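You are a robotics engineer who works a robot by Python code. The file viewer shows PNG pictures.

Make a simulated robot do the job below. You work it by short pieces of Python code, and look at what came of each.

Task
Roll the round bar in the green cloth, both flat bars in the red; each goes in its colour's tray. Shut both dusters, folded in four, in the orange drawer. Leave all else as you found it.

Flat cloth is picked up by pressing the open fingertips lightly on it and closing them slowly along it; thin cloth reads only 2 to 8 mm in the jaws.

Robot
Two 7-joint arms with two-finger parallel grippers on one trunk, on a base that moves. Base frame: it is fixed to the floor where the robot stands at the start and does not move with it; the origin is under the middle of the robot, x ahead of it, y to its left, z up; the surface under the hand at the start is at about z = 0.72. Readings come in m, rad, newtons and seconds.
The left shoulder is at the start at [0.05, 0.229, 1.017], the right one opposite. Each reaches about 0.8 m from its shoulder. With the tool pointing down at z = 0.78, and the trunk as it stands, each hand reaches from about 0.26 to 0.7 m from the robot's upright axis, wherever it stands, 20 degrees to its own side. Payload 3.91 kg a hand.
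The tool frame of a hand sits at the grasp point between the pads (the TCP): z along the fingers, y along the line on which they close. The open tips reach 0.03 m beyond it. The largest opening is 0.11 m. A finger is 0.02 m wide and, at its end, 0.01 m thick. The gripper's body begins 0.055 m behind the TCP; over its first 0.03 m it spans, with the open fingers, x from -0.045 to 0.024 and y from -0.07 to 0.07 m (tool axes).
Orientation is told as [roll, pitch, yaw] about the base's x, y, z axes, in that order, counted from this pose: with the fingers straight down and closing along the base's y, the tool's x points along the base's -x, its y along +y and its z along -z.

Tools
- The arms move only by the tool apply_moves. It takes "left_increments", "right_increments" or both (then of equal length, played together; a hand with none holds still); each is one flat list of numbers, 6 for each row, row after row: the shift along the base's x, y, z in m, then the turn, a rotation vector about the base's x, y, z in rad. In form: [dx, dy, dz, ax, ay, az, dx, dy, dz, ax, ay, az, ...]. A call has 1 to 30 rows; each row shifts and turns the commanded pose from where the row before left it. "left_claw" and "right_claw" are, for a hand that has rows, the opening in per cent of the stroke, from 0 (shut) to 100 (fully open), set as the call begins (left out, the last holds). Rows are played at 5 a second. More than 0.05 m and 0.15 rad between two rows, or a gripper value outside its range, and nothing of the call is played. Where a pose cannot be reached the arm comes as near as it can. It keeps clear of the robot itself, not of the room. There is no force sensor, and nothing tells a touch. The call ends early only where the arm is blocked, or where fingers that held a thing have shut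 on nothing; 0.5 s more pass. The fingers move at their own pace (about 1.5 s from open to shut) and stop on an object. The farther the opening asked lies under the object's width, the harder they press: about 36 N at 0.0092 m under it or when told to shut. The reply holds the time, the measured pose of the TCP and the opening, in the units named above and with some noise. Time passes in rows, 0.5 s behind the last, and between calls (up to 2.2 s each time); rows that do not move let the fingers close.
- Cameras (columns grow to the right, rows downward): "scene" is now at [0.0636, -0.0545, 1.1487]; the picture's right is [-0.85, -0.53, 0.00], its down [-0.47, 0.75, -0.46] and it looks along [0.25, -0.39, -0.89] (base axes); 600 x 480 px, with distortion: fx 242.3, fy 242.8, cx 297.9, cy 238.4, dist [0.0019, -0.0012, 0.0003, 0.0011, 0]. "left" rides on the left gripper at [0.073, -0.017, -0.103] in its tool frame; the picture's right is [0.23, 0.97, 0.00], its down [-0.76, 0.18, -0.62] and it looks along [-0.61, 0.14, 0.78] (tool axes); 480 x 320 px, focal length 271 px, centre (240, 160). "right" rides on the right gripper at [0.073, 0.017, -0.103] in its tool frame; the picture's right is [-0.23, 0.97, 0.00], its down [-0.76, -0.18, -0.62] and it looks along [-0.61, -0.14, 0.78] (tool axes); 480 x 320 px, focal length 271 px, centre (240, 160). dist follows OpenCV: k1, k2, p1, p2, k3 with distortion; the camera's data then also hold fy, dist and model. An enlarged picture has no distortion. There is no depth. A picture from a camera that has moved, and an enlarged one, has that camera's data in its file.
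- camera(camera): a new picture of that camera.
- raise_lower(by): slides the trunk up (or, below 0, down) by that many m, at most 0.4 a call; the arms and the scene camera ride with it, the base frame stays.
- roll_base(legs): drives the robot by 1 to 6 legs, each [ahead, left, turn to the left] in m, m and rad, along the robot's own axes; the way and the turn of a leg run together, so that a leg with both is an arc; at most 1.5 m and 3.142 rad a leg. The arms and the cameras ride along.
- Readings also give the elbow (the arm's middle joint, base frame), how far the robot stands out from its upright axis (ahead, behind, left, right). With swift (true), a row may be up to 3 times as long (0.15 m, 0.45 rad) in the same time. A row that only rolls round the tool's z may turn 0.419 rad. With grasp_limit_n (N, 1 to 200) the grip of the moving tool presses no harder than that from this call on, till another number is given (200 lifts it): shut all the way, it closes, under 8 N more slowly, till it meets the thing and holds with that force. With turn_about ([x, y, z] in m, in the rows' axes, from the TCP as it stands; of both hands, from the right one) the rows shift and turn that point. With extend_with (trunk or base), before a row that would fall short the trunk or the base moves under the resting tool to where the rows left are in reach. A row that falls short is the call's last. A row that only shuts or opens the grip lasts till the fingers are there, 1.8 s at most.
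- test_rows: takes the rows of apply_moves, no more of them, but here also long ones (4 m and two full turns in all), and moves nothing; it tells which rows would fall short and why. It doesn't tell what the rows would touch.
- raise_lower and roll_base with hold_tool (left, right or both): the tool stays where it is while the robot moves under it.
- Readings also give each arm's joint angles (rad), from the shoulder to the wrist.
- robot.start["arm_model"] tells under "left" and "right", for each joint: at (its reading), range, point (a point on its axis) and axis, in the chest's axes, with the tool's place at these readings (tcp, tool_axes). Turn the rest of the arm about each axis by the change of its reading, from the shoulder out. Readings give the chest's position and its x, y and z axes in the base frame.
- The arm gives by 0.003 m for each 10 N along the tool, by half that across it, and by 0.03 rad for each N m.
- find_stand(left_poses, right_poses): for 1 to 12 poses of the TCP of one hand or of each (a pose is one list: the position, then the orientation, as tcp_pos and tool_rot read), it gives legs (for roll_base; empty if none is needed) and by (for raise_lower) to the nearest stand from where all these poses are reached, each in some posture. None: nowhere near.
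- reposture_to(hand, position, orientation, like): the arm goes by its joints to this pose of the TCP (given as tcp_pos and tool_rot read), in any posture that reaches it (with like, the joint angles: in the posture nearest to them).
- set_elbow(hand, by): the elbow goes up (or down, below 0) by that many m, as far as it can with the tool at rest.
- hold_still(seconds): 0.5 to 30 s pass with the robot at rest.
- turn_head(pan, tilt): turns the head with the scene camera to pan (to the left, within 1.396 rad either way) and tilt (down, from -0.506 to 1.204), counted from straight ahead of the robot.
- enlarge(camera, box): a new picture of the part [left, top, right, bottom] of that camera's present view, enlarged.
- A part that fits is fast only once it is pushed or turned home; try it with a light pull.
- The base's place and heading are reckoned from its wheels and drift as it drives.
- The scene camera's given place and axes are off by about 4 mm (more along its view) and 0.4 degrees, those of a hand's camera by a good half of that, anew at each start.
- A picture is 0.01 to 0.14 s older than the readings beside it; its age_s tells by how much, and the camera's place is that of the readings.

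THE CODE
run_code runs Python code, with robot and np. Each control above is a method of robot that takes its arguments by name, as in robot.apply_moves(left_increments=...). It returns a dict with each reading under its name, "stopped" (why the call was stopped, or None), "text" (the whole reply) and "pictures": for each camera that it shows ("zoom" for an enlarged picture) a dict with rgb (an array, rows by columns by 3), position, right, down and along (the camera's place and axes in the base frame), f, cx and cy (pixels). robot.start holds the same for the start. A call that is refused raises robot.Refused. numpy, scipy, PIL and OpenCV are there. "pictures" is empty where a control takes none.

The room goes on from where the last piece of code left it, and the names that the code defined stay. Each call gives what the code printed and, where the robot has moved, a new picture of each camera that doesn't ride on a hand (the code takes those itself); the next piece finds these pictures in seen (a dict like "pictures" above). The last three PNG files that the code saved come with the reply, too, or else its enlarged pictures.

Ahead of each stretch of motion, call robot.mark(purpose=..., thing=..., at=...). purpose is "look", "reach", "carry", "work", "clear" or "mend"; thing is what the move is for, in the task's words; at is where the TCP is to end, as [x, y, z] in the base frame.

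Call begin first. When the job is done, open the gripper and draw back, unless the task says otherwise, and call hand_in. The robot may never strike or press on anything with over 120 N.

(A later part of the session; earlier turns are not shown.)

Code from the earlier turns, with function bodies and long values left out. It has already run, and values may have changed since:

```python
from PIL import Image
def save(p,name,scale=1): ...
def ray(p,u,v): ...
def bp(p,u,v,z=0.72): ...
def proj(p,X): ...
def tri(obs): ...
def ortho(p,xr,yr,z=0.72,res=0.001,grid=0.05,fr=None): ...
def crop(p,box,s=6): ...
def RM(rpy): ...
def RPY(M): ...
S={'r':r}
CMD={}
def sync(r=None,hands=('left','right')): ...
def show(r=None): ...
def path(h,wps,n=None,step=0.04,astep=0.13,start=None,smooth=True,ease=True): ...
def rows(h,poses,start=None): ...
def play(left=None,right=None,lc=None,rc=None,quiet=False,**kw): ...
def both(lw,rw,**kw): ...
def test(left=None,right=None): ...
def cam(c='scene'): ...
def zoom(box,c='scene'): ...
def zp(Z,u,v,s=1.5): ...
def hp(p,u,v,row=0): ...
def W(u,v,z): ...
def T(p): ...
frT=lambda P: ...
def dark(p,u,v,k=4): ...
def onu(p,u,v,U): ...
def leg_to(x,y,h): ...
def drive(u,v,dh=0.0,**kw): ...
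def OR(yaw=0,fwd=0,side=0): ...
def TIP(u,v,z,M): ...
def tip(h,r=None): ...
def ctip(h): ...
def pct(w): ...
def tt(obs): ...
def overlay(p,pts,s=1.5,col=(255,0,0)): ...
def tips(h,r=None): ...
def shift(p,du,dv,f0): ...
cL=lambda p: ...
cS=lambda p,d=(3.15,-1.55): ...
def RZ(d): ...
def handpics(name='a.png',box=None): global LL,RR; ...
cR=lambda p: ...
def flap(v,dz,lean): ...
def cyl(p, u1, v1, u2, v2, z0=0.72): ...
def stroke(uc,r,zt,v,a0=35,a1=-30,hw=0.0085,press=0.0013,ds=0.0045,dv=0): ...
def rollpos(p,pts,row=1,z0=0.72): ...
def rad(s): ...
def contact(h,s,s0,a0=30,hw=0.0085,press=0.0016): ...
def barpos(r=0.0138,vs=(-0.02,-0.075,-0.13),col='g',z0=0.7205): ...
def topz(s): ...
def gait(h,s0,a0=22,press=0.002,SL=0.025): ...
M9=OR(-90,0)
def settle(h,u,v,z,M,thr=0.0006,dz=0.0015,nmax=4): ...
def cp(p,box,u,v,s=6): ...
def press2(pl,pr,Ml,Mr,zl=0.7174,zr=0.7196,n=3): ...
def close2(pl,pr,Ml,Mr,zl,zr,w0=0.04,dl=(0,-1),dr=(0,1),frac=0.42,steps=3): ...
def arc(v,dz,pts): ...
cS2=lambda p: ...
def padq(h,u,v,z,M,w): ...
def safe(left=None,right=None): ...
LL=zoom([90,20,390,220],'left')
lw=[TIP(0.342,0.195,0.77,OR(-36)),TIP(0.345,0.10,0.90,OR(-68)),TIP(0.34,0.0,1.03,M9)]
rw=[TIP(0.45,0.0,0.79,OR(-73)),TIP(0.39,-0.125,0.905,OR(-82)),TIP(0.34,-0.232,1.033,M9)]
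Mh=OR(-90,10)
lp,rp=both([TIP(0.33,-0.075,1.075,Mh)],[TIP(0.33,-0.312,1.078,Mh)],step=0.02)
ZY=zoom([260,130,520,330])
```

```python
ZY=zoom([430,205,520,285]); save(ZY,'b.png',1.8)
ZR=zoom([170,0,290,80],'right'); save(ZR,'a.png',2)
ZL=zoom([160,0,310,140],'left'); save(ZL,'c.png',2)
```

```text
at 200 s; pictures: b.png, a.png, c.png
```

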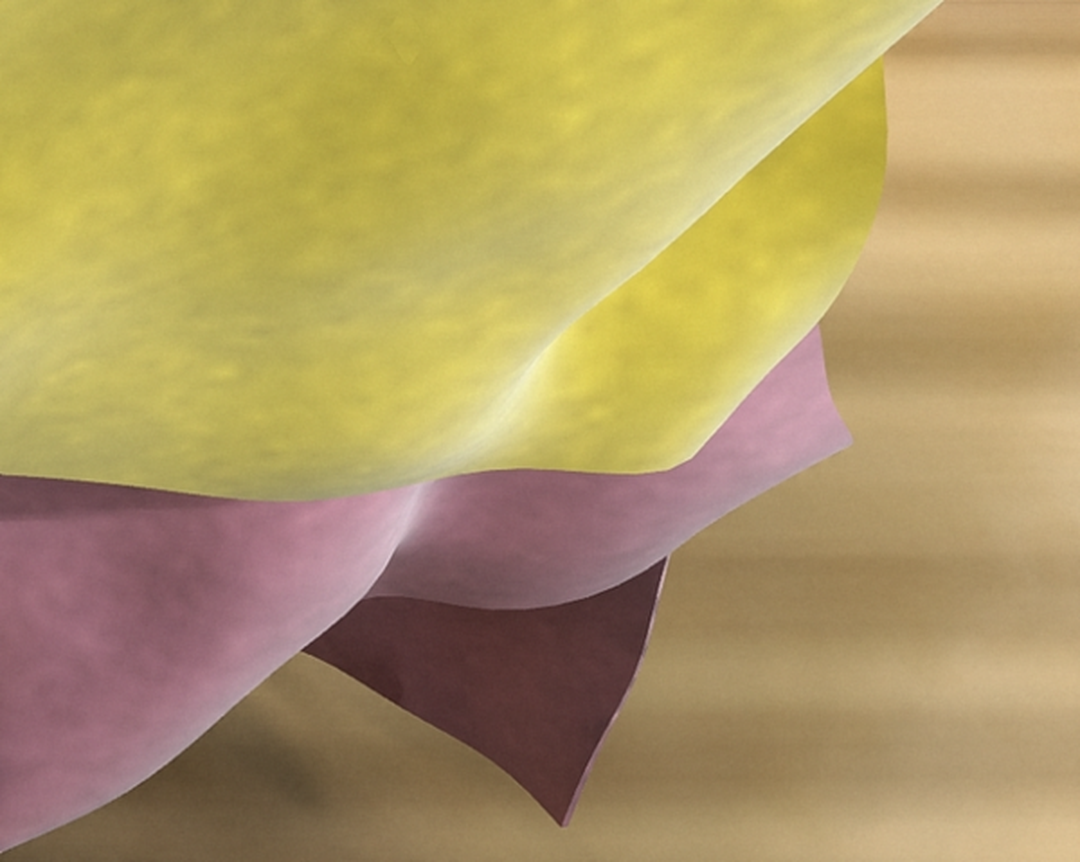

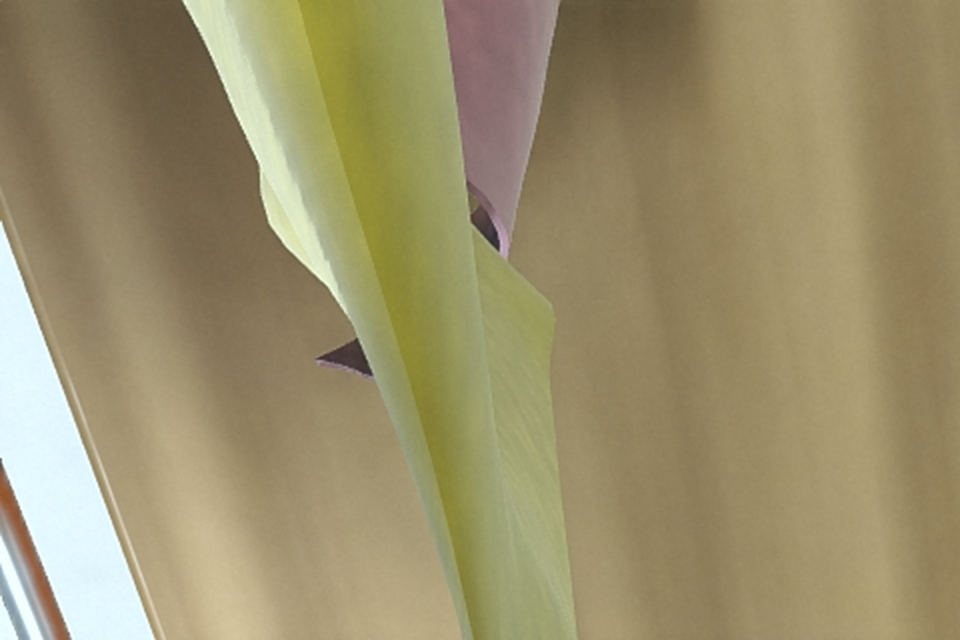

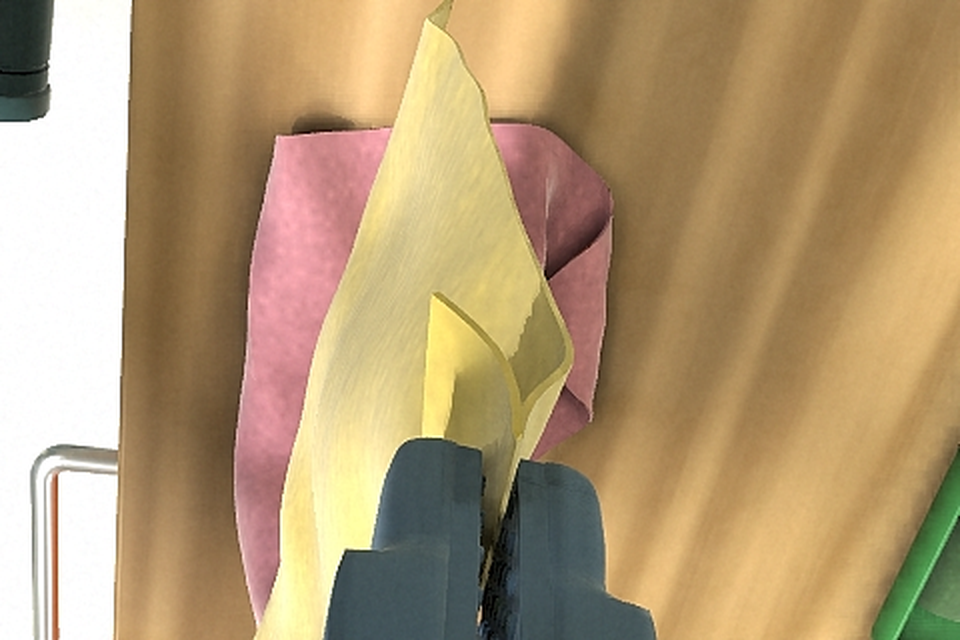

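```python
robot.mark(purpose="work",thing="yellow duster",at=list(TIP(0.33,0.20,0.99,M9)[0]))
lp,rp=both([TIP(0.36,0.06,1.045,OR(-90,5)),TIP(0.335,0.205,1.0,M9)],[TIP(0.36,-0.178,1.048,OR(-90,5)),TIP(0.335,-0.033,1.003,M9)],step=0.03)
lp2=path('left',[TIP(0.545,0.205,0.775,M9)],start=lp[-1]);rp2=path('right',[TIP(0.545,-0.033,0.778,M9)],start=rp[-1],n=len(lp2))
print(test(lp+lp2,rp+rp2))
safe(lp,rp); play(lp,rp)
handpics('a.png')
ZY=zoom([130,110,450,330]); save(ZY,'b.png',1.8)
```

```text
every row is in reach
t 202.7 stopped None
left [0.3658 0.1405 1.0302] [ 0.004  0.    -1.754] w 0.0026 elb [0.288 0.412 1.115] err [-0.9 -0.2  0.2] q [ 2.11  0.99 -1.48  2.06  2.11 -1.89 -0.4 ]
right [ 0.3232 -0.0936  1.0333] [ 0.003  0.003 -1.752] w 0.0026 elb [ 0.221 -0.376  1.203] err [-0.2 -0.3  0.3] q [ 2.24  0.33 -1.62  1.79 -0.92  1.6  -0.11]
base [-0.0011, -0.0204, -0.183] chest [-0.0036, -0.0203, 1.0169]
at 204 s; pictures: scene, a.png, b.png
```

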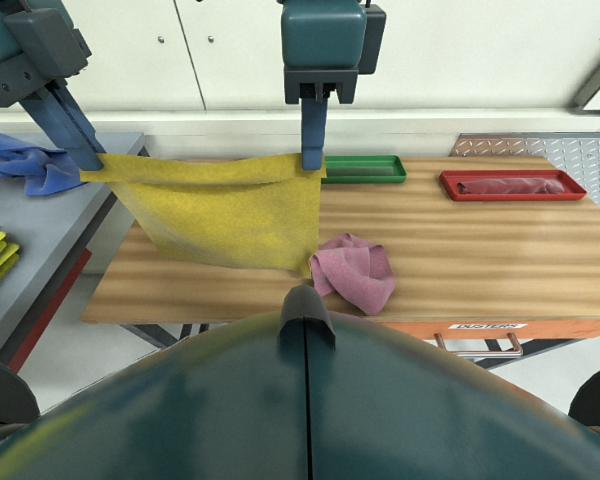

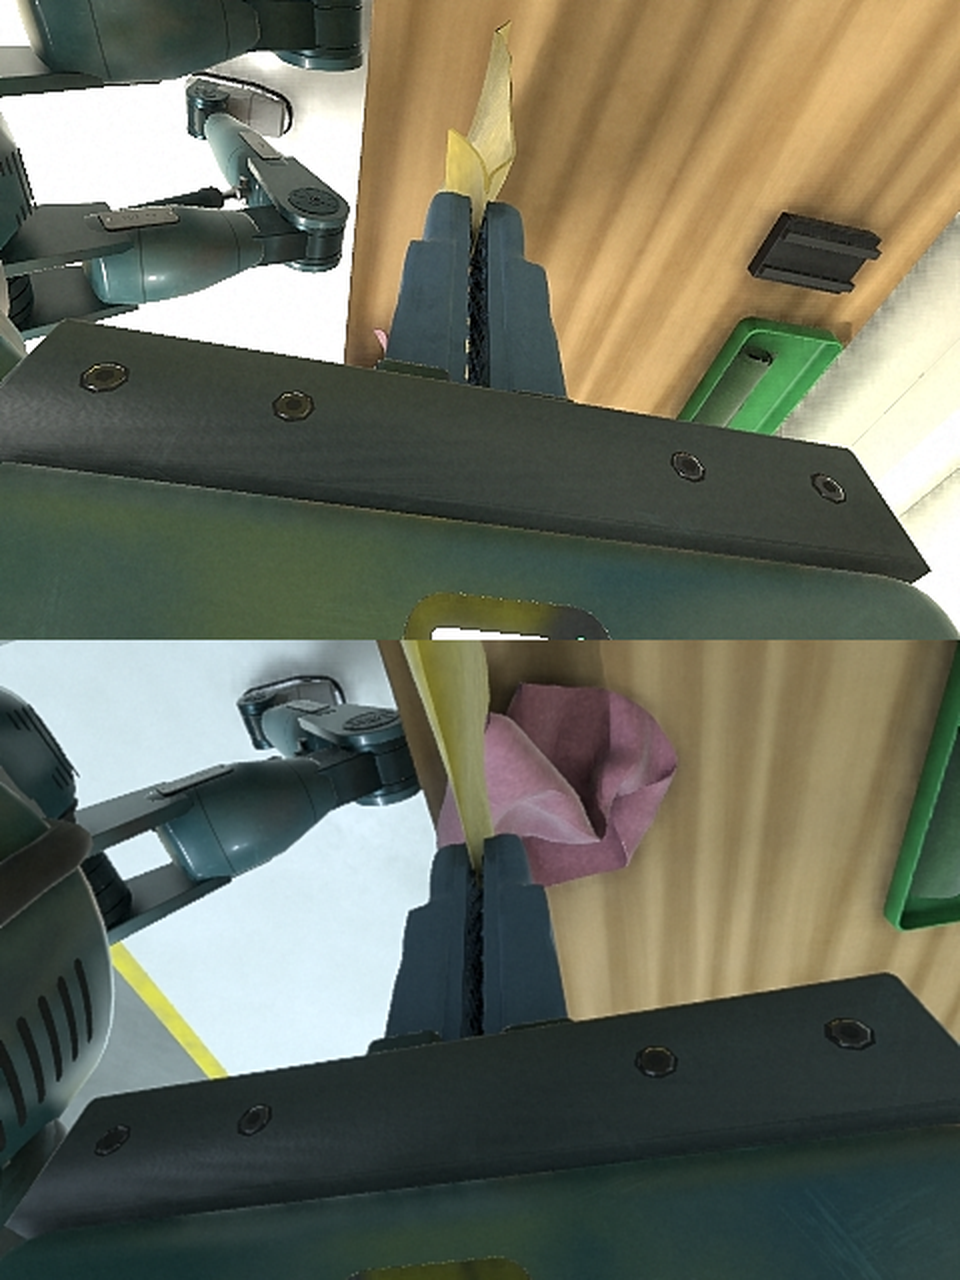

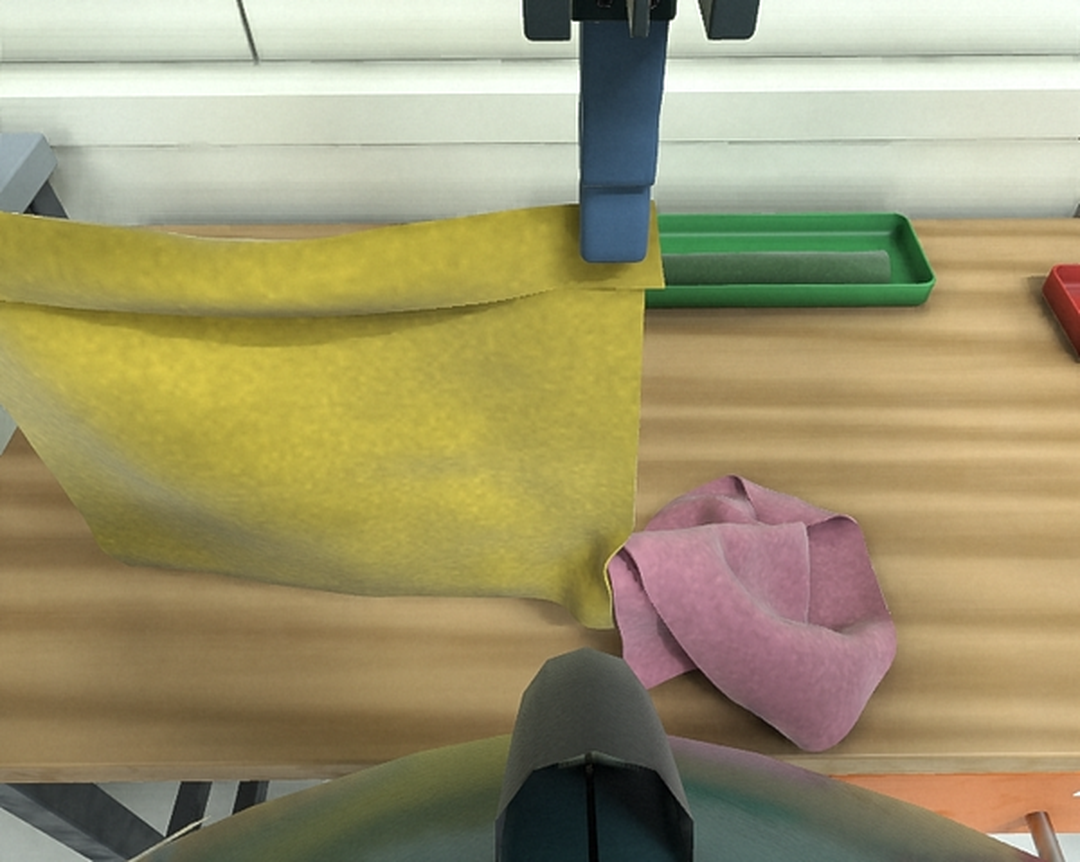

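```python
Z2_=zoom([290,240,350,300]); save(Z2_,'a.png',1.6)
Zc=cS2(ZY)
P12=cS2(cam())
print('C',tt([zp(Zc,108,556,1.8),hp(cL(LL),510,22)]))
print('D on u=.335',onu(*zp(Zc,608,629,1.8),0.335),'snag',onu(*zp(Zc,625,545,1.8),0.335),'mid bottom',onu(*zp(Zc,370,595,1.8),0.34))
print('A corner',onu(*zp(Zc,665,288,1.8),0.322),'apex',onu(*zp(Zc,655,202,1.8),0.335),'B corner',onu(P12,80,182,0.322))
```

```text
C (array([0.3502, 0.2279, 0.7986]), array([1.3, 1.3]))
D on u=.335 [ 0.335      -0.03948176  0.74380222] snag [ 0.335      -0.04524838  0.82882632] mid bottom [0.34       0.09237456 0.7734071 ]
A corner [ 0.322      -0.04991361  0.99466186] apex [ 0.335      -0.04571715  1.01763026] B corner [0.322      0.2251008  0.98890675]
at 204 s; pictures: a.png
```

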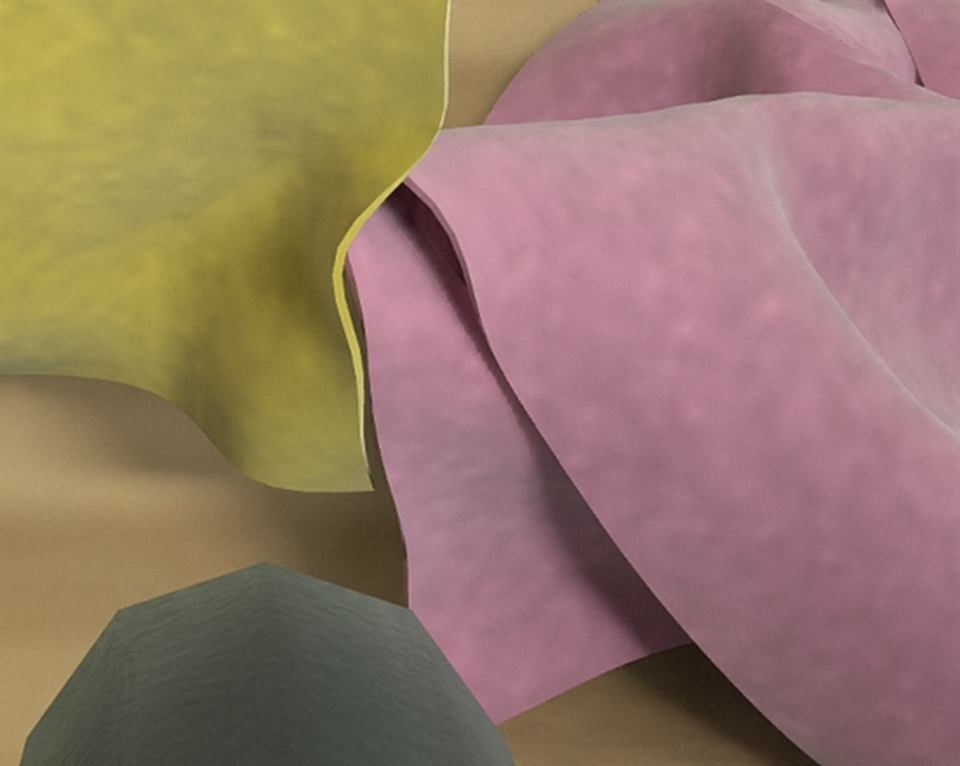

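```python
robot.mark(purpose="work",thing="yellow duster",at=list(TIP(0.515,0.205,0.765,M9)[0]))
def two(pts,vl,vr,Ml=None,dz=0.002,**kw):
    return both([TIP(p[0],vl,p[1],OR(-90,p[2] if len(p)>2 else 0)) for p in pts],[TIP(p[0],vr,p[1]+dz,OR(-90,p[2] if len(p)>2 else 0)) for p in pts],**kw)
lp,rp=two([(0.325,0.955),(0.345,0.915),(0.43,0.835),(0.52,0.762)],0.206,-0.034,step=0.022)
safe(lp,rp); play(lp,rp)
handpics('a.png')
ZY=zoom([130,150,430,330]); save(ZY,'b.png',1.8)
```

```text
t 208.0 stopped None
left [0.5483 0.108  0.7924] [ 2.000e-03  1.000e-03 -1.752e+00] w 0.0026 elb [0.362 0.34  1.024] err [-0.5 -0.1  0.4] q [ 1.61  0.73 -1.74  1.51  1.61 -1.43 -0.79]
right [ 0.505  -0.1285  0.794 ] [ 0.006 -0.002 -1.752] w 0.0026 elb [ 0.3   -0.336  1.059] err [-0.2 -0.6  0. ] q [ 1.73  0.15 -1.93  1.25 -1.32  1.3  -0.52]
base [-0.0011, -0.0204, -0.183] chest [-0.0041, -0.0203, 1.0176]
at 208 s; pictures: scene, a.png, b.png
```

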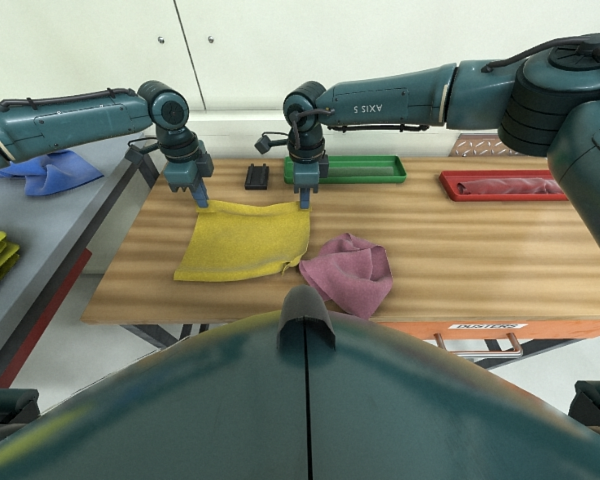

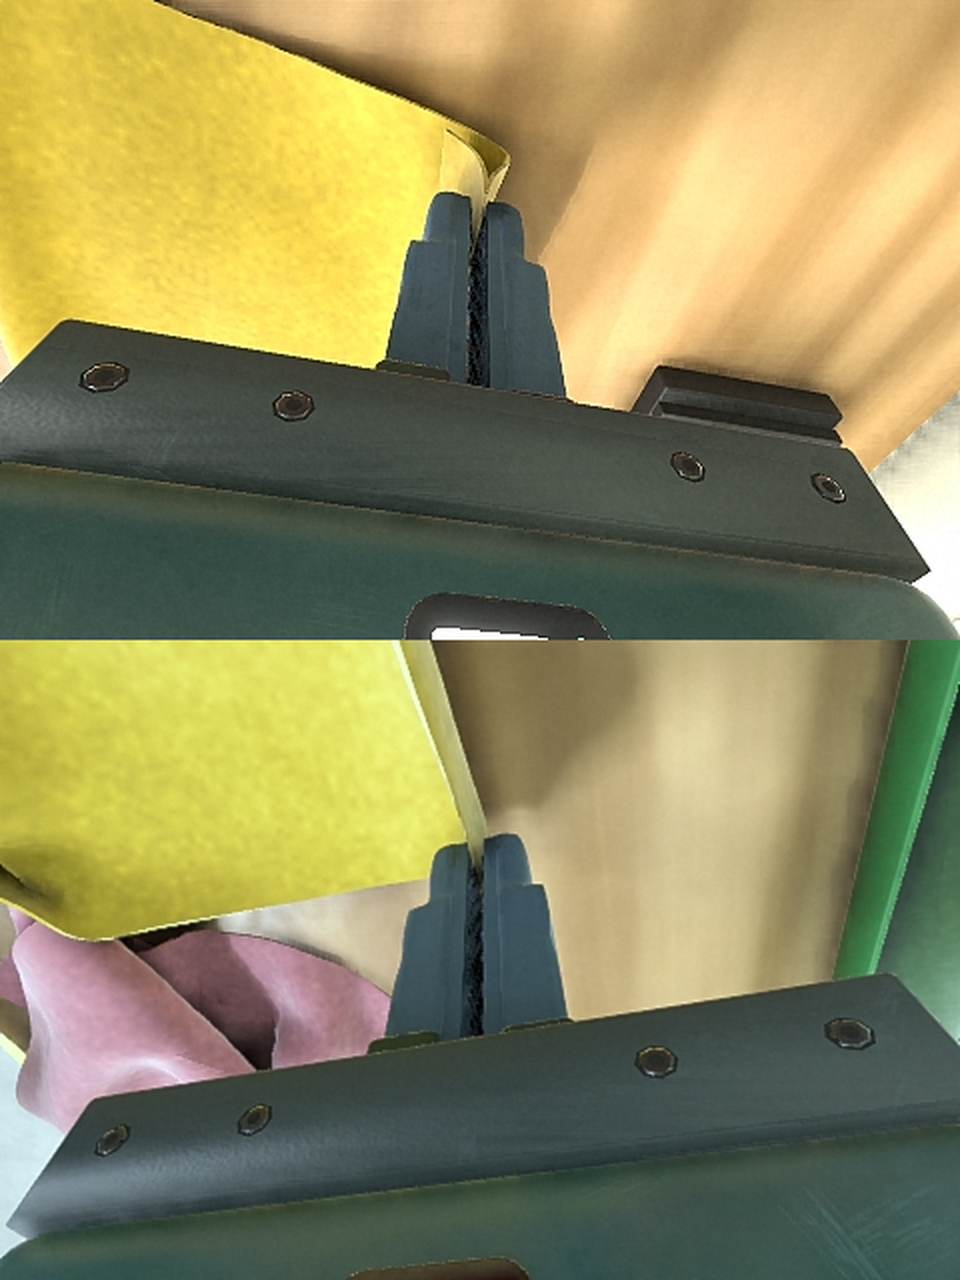

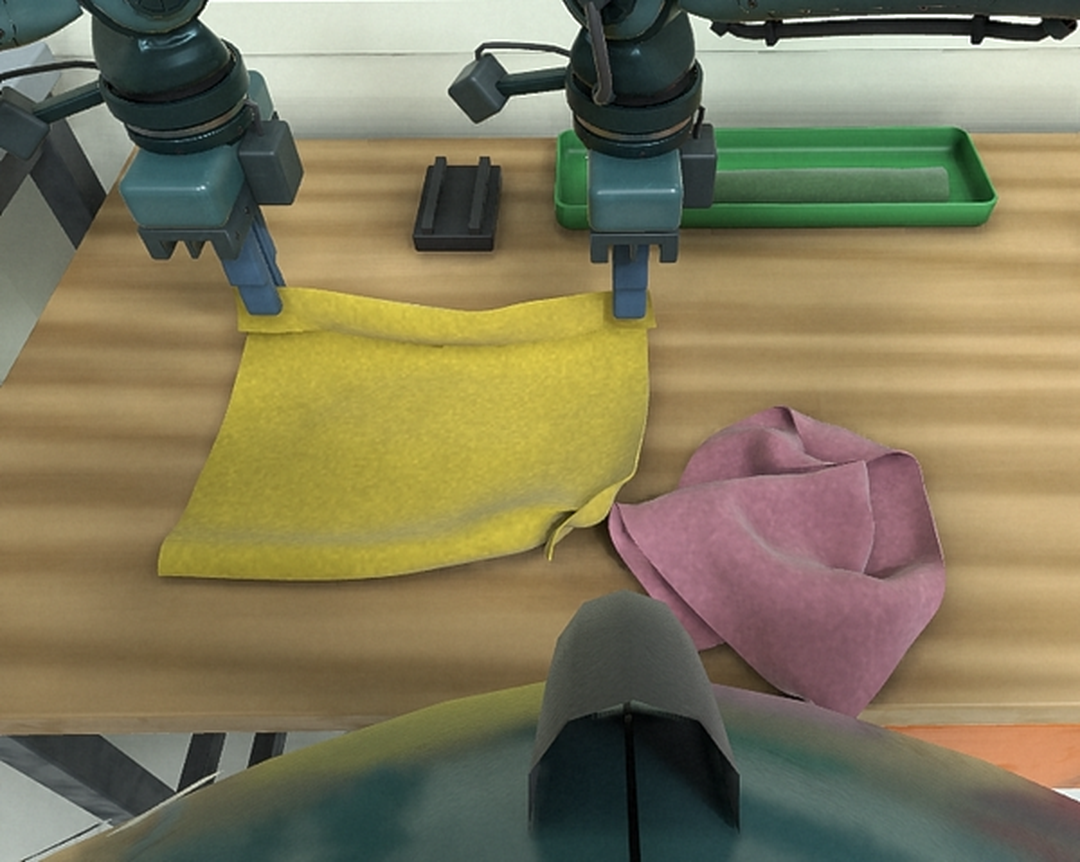

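```python
Z2_=zoom([265,235,335,295]); save(Z2_,'a.png',1.6)
Z3_=zoom([160,245,230,300]); save(Z3_,'b.png',1.6)
Image.fromarray(ortho(cS2(ZY),(0.26,0.58),(-0.25,0.30),z=0.722,res=0.0005,grid=0.05,fr=frT)).save('c.png')
```

```text
at 208 s; pictures: a.png, b.png, c.png
```

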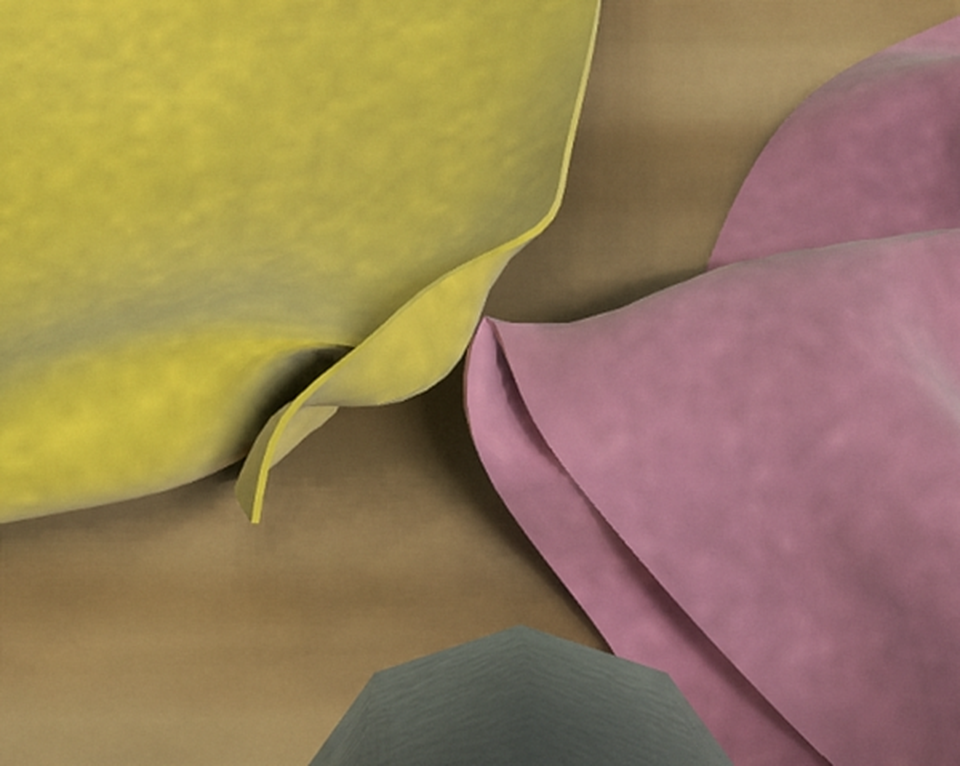

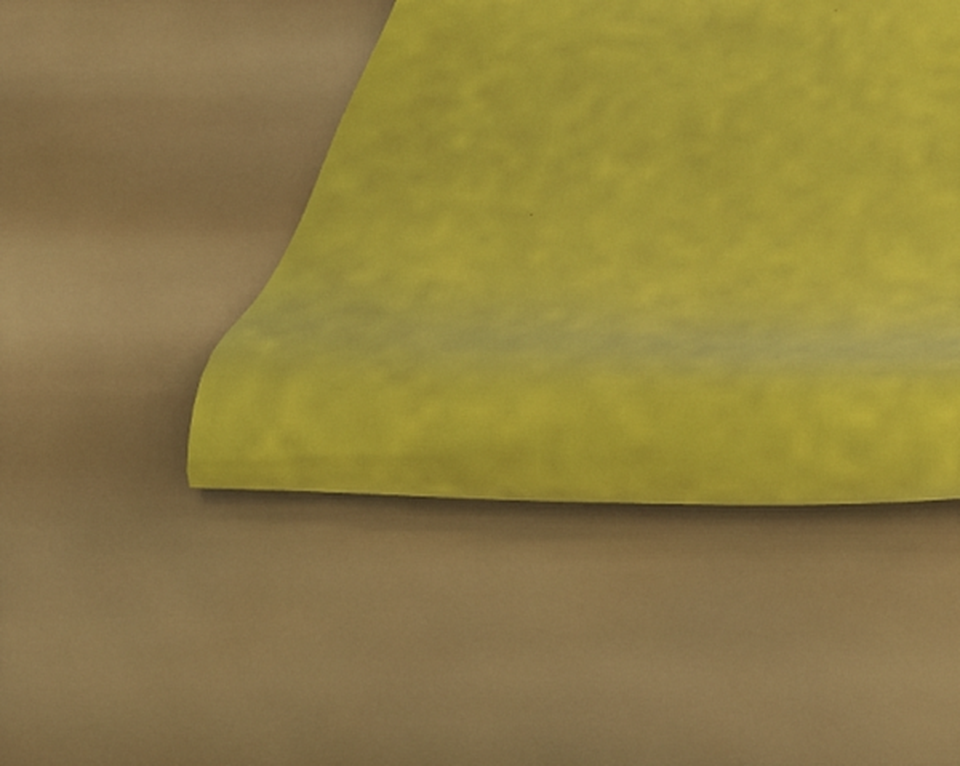

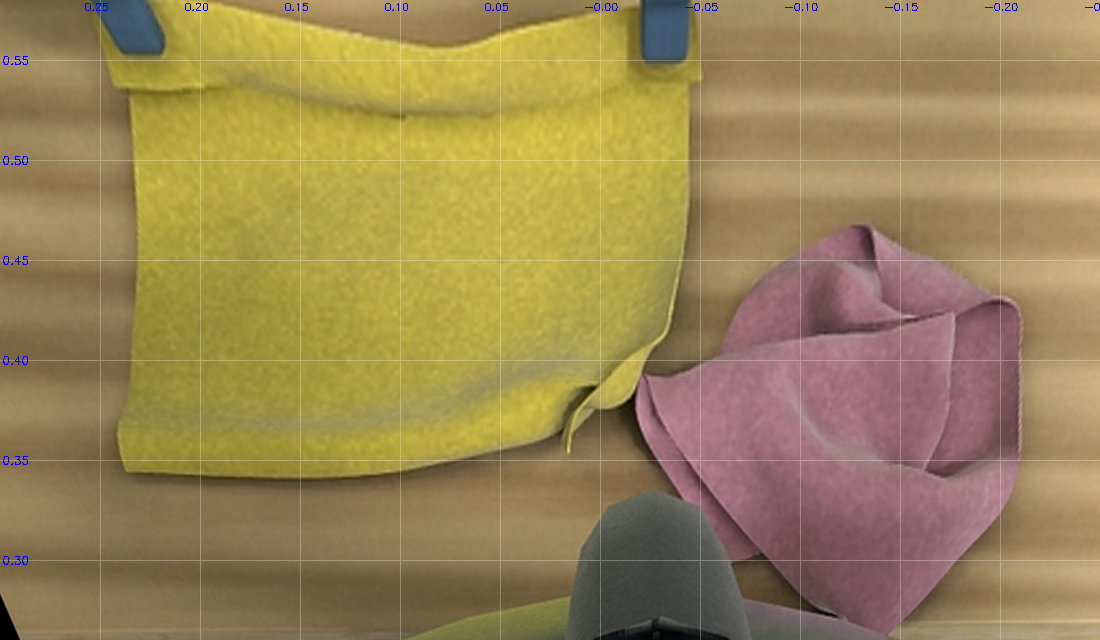

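```python
lp,rp=two([(0.588,0.762,3)],0.207,-0.034,step=0.016)
safe(lp,rp); play(lp,rp)
ZY=zoom([130,150,430,330]); save(ZY,'b.png',1.8)
Z2_=zoom([255,215,335,285]); save(Z2_,'a.png',1.6)
```

```text
t 209.7 stopped None
left [0.6136 0.0963 0.7924] [ 0.051  0.002 -1.752] w 0.0026 elb [0.381 0.296 1.02 ] err [-0.7 -0.7  0.4] q [ 1.59  0.57 -1.73  1.19  1.61 -1.4  -0.96]
right [ 0.5704 -0.1403  0.7939] [ 0.052 -0.002 -1.75 ] w 0.0026 elb [ 0.311 -0.296  1.038] err [-0.1 -0.3 -0.1] q [ 1.66  0.01 -1.92  0.87 -1.32  1.34 -0.75]
base [-0.0011, -0.0204, -0.183] chest [-0.004, -0.0203, 1.0172]
at 210 s; pictures: scene, b.png, a.png
```

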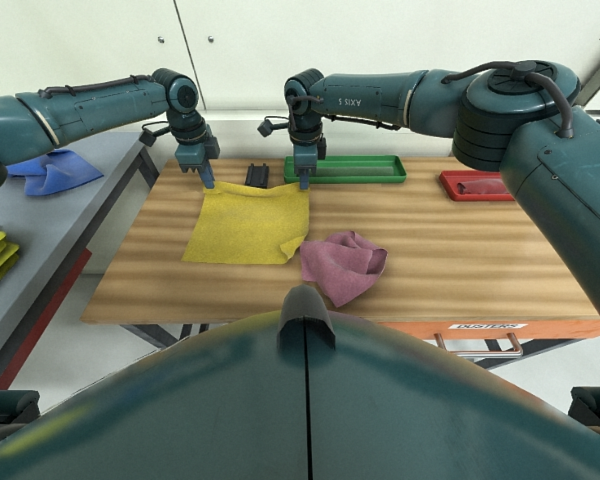

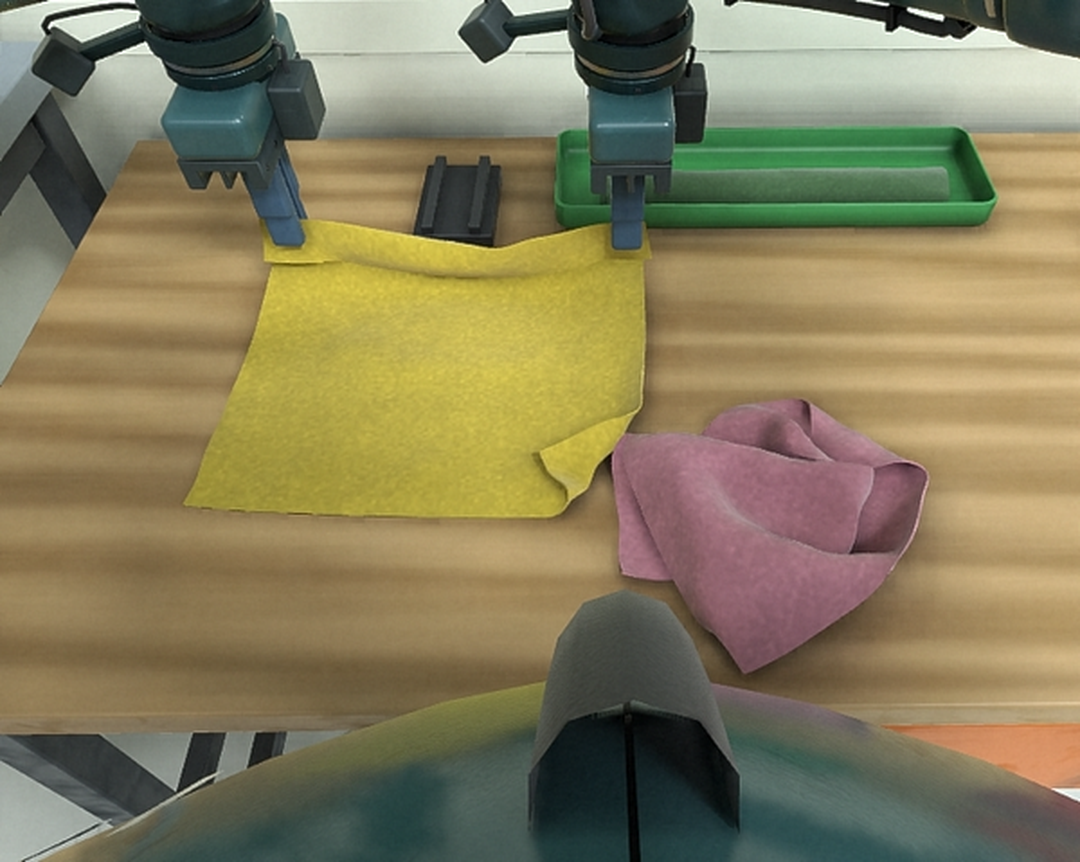

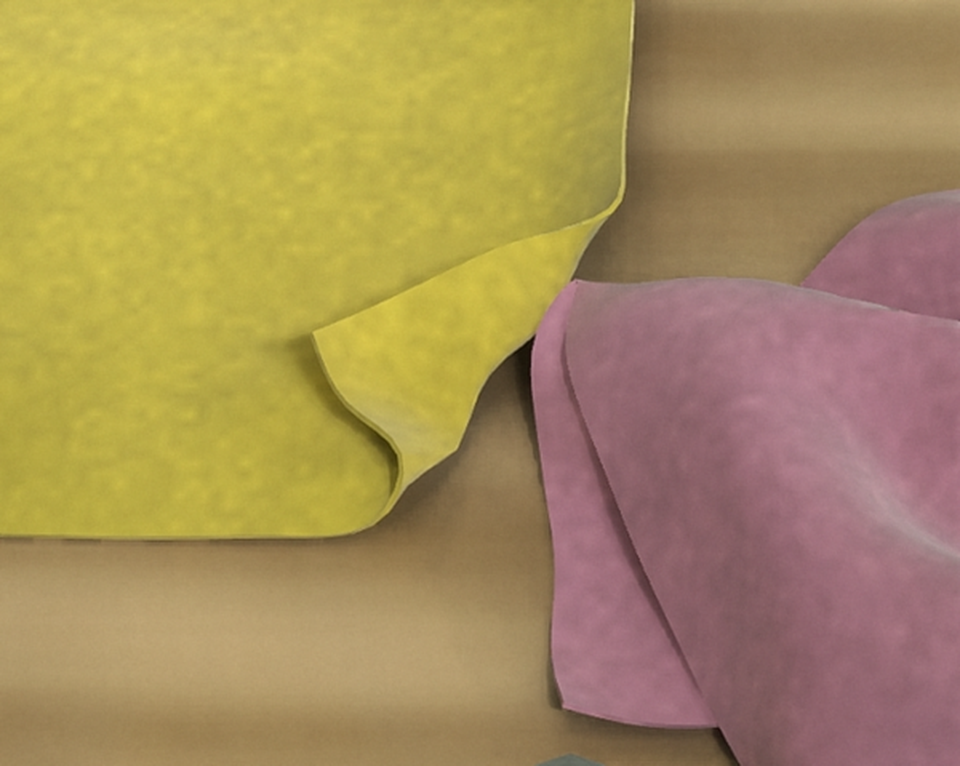

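```python
Zc=cS2(Z2_)
for z in (0.73,0.745): print(z,'snag',T(bp(*zp(Zc,565,300,1.6),z)).round(4),'pink',T(bp(*zp(Zc,680,380,1.6),z)).round(4))
Mp_=OR(-20,0)
PP=(0.405,-0.068)
lw=[TIP(0.54,0.15,0.80,OR(-75)),TIP(0.44,-0.01,0.805,OR(-40)),TIP(PP[0],PP[1],0.765,Mp_)]
rw=[TIP(0.585,-0.038,0.764,OR(-60,3))]
lp,rp=both(lw,rw,step=0.03)
print(len(lp),np.round([np.linalg.norm(a[0]-b[0]) for a,b in zip(lp,rp)],3))
print(test(lp+path('left',[TIP(PP[0],PP[1],0.72,Mp_)],start=lp[-1],n=3)+[TIP(PP[0],PP[1],0.72,Mp_)]*3,rp+[rp[-1]]*3+path('right',[TIP(0.605,-0.04,0.83,OR(-60,8))],start=rp[-1],n=3)))
```

```text
0.73 snag [ 0.4338 -0.0269  0.73  ] pink [ 0.4137 -0.0497  0.73  ]
0.745 snag [ 0.4224 -0.0267  0.745 ] pink [ 0.403  -0.0487  0.745 ]
14 [0.23  0.219 0.207 0.193 0.177 0.162 0.15  0.144 0.145 0.151 0.159 0.165
 0.173 0.181]
every row is in reach
at 210 s; pictures: scene
```

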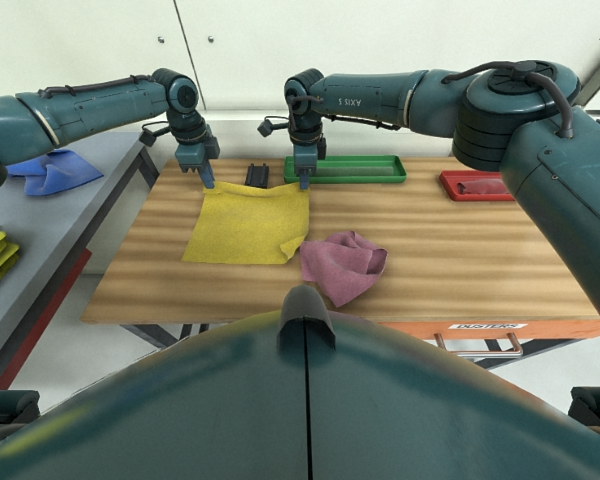

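```python
PP=(0.402,-0.058); Mp_=OR(-35,0)
lw=[TIP(0.50,0.175,0.795,OR(-80)),TIP(0.42,0.07,0.805,OR(-60)),TIP(PP[0],-0.04,0.785,OR(-38)),TIP(PP[0],PP[1],0.755,Mp_)]
lp=path('left',lw,step=0.03)
print(len(lp),np.round([np.linalg.norm(a[0]-CMD['right'][0]) for a in lp],3))
robot.mark(purpose="mend",thing="pink duster caught on the yellow one",at=list(TIP(PP[0],PP[1],0.72,Mp_)[0]))
safe(lp); play(lp)
ZY=zoom([200,150,420,330]); save(ZY,'b.png',1.8)
handpics('a.png')
```

```text
15 [0.238 0.235 0.232 0.229 0.227 0.221 0.213 0.205 0.199 0.192 0.188 0.186
 0.186 0.186 0.186]
t 213.6 stopped None
left [ 0.3843 -0.1305  0.785 ] [ 0.     0.002 -0.792] w 0.0026 elb [0.396 0.165 1.03 ] err [-0.5 -0.4  0. ] q [ 1.62  0.14 -1.76  1.65  1.61 -1.38  0.88]
right [ 0.5705 -0.1405  0.7943] [ 0.052 -0.002 -1.75 ] w 0.0026 elb [ 0.311 -0.296  1.041] err [ 0.  -0.5  0.3] q [ 1.67  0.01 -1.94  0.87 -1.29  1.32 -0.76]
base [-0.0011, -0.0203, -0.183] chest [-0.004, -0.0204, 1.0173]
at 214 s; pictures: scene, b.png, a.png
```

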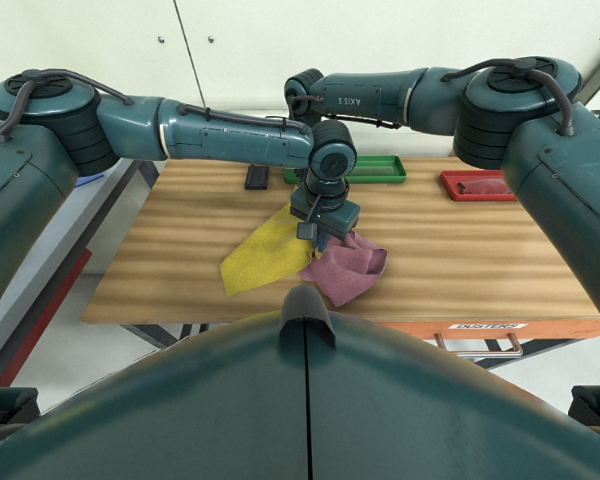

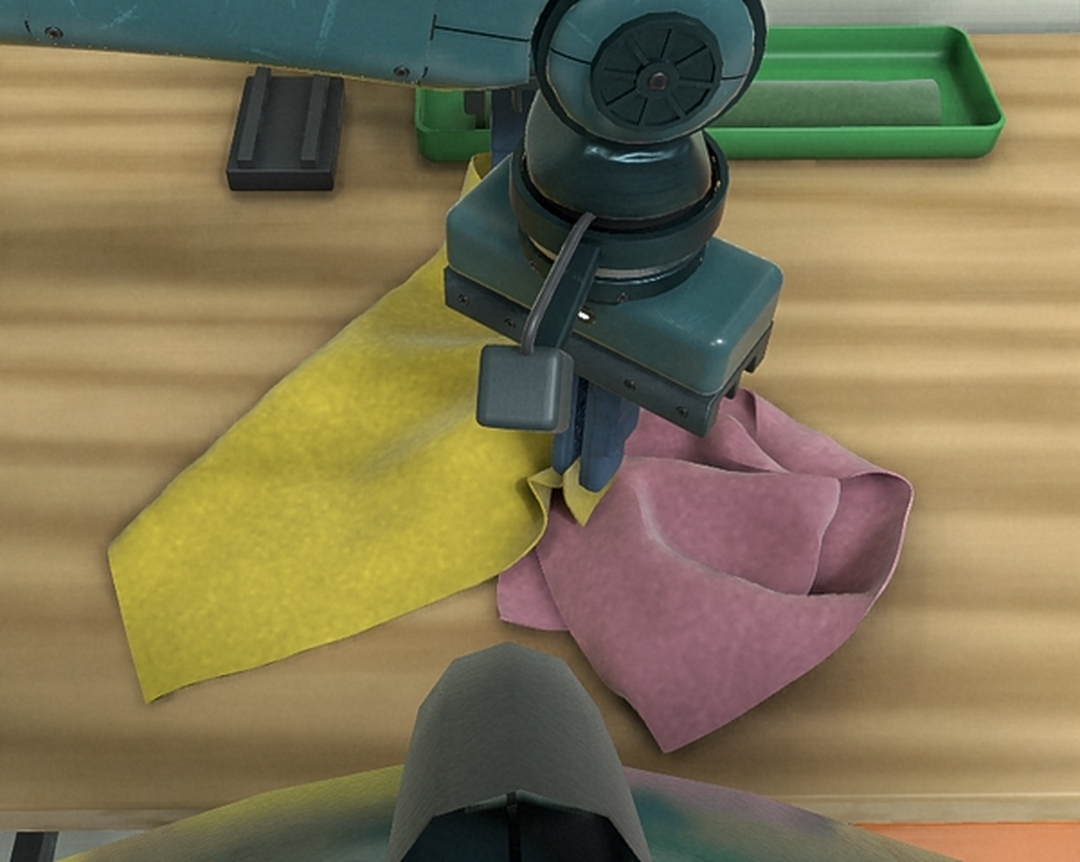

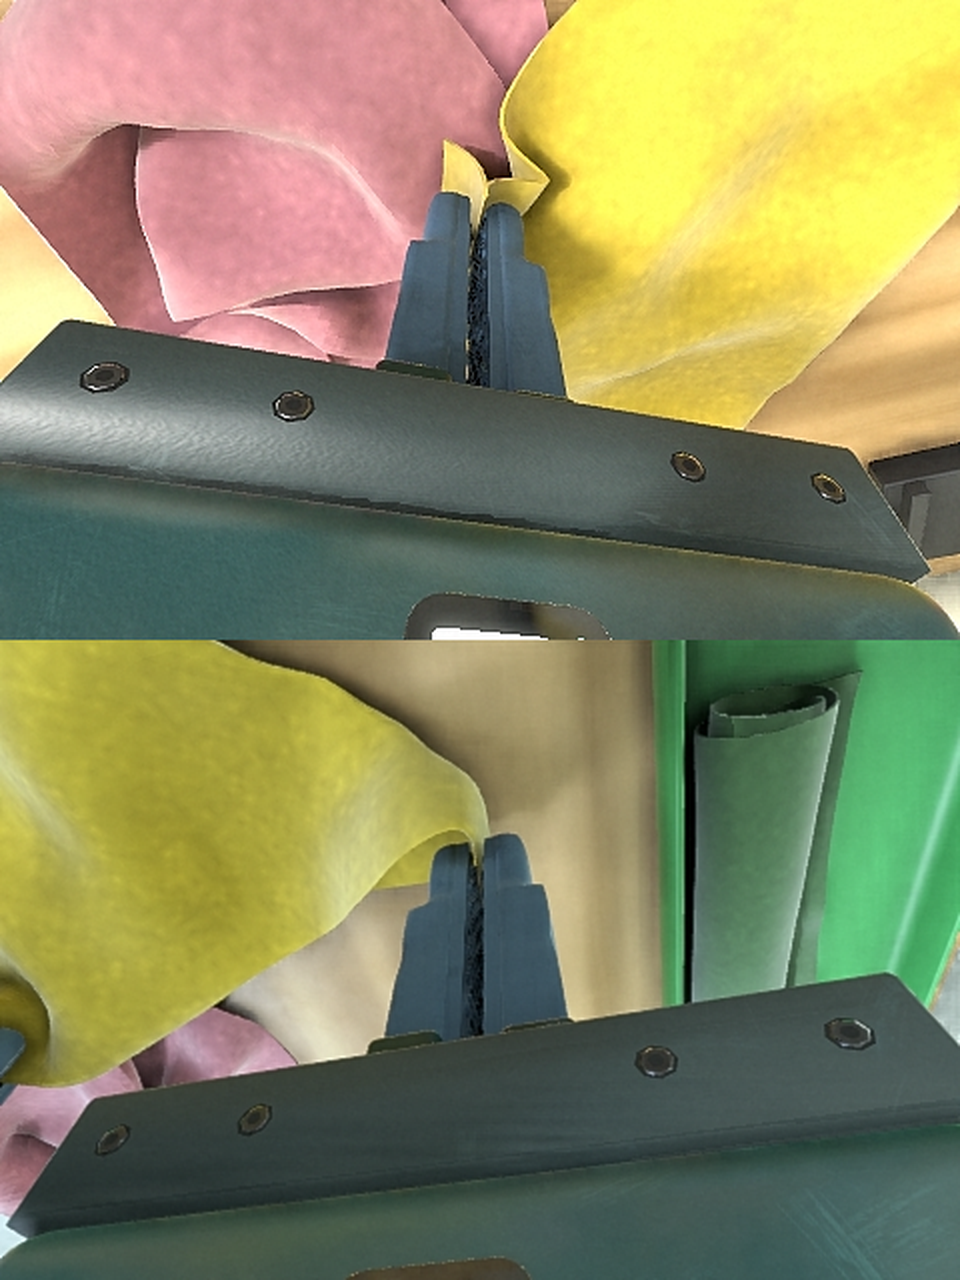

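```python
play(path('left',[TIP(PP[0],PP[1],0.7185,Mp_)],n=4),quiet=True); print('pin',tip('left'))
for k,(u,v,z) in enumerate([(0.598,-0.03,0.79),(0.607,-0.025,0.812)]):
    rp=path('right',[TIP(u,v,z,OR(-90,5))],n=3); safe(None,rp)
    play(None,rp,quiet=True)
    print('right',tip('right'),(tip('right')-ctip('right'))*1000,S['r']['right_gripper_width'],'d',np.linalg.norm(tip('right')-tip('left')),'left',(tip('left')-ctip('left'))*1000)
handpics('a.png')
```

```text
pin [ 0.40173177 -0.05866392  0.72380024]
right [ 0.59699568 -0.03051042  0.79041111] [-1.00432034 -0.5104225   0.41111075] 0.0026 d 0.20799290986177274 left [-0.01895248 -0.67678002  5.3003    ]
right [ 0.60403011 -0.02601774  0.8091768 ] [-2.96989297 -1.01773605 -2.82320483] 0.0026 d 0.21825899357874523 left [3.83475397 0.11598031 5.00223495]
at 217 s; pictures: scene, a.png
```

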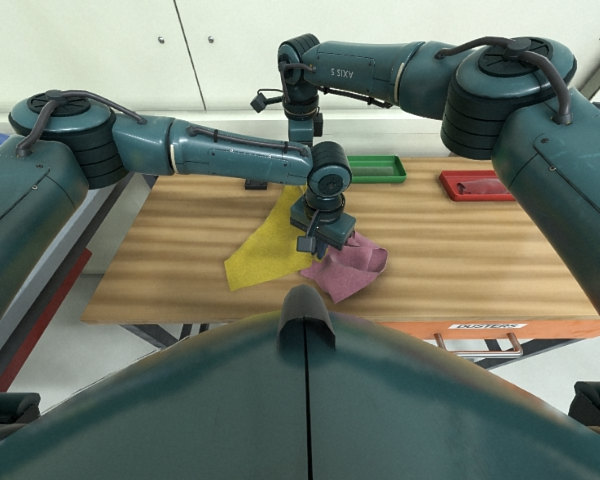

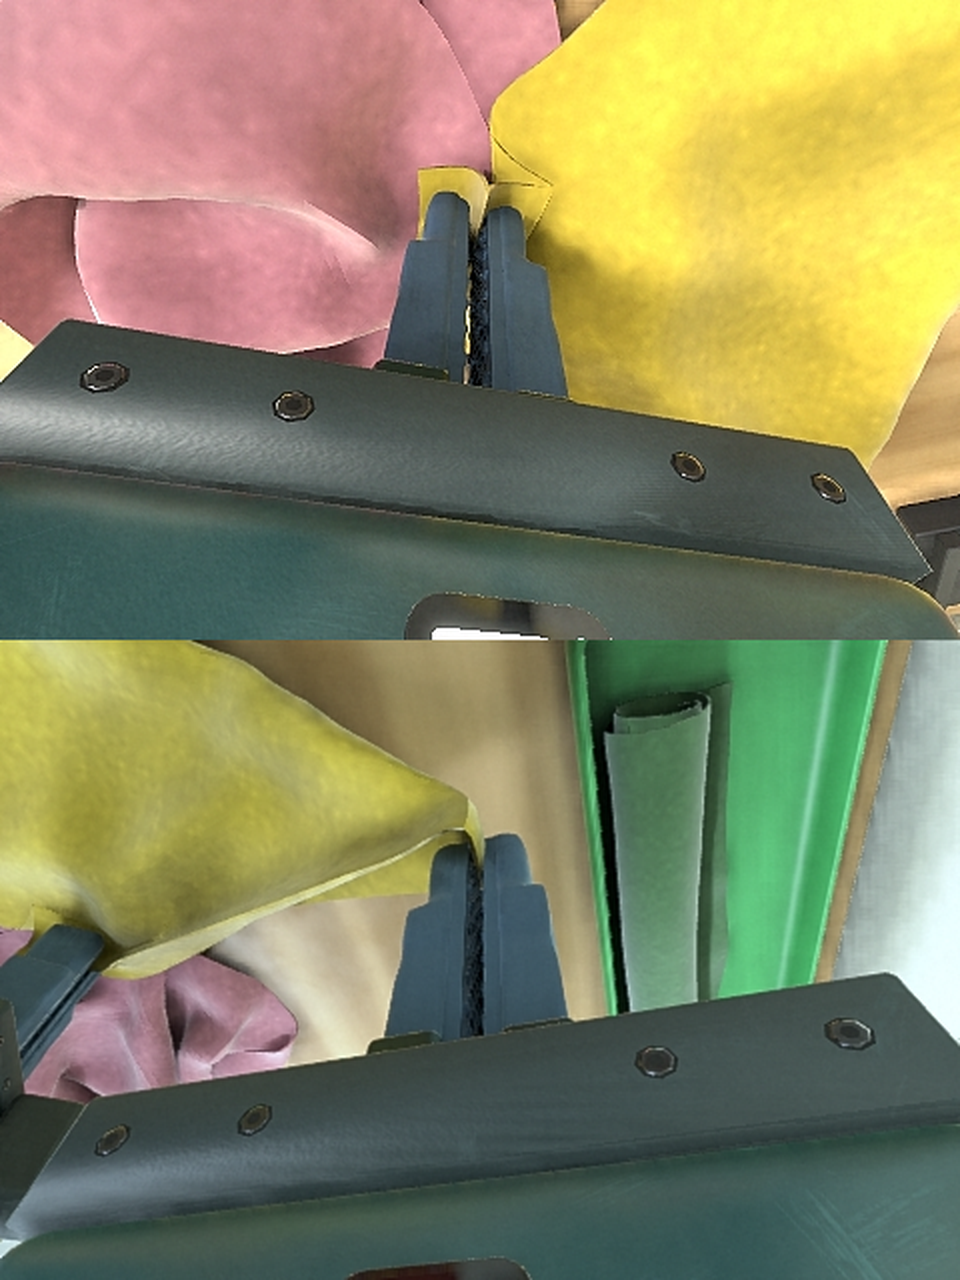

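```python
A_=W(*tip('right')); S_=W(0.432,-0.027,0.726); P_=W(*tip('left'))
ZR=zoom([0,70,300,230],'right')
pts=[A_+(S_-A_)*f+W(0,-0.012,0)*(1-f) for f in np.linspace(0,1,15)]
overlay(cR(ZR),pts+[W(u,-0.042,0.722) for u in np.arange(0.42,0.6,0.02)],2,(255,0,0)).save('a.png')
play(None,[TIP(0.598,-0.027,0.803,OR(-90,5))])
ZR2=zoom([0,70,300,230],'right'); save(ZR2,'b.png',2)
```

```text
t 217.8 stopped None
left [ 0.3866 -0.1304  0.7535] [ 0.005 -0.009 -0.791] w 0.0026 elb [0.396 0.162 1.012] err [ 1.8 -0.3  5. ] q [ 1.57  0.14 -1.8   1.63  1.54 -1.34  0.89]
right [ 0.58   -0.1346  0.8324] [ 0.085 -0.003 -1.752] w 0.0026 elb [ 0.31  -0.287  1.058] err [-0.6  0.1 -0.5] q [ 1.72 -0.02 -1.91  0.83 -1.29  1.37 -0.77]
base [-0.0011, -0.0203, -0.183] chest [-0.0042, -0.0199, 1.0174]
at 218 s; pictures: scene, a.png, b.png
```

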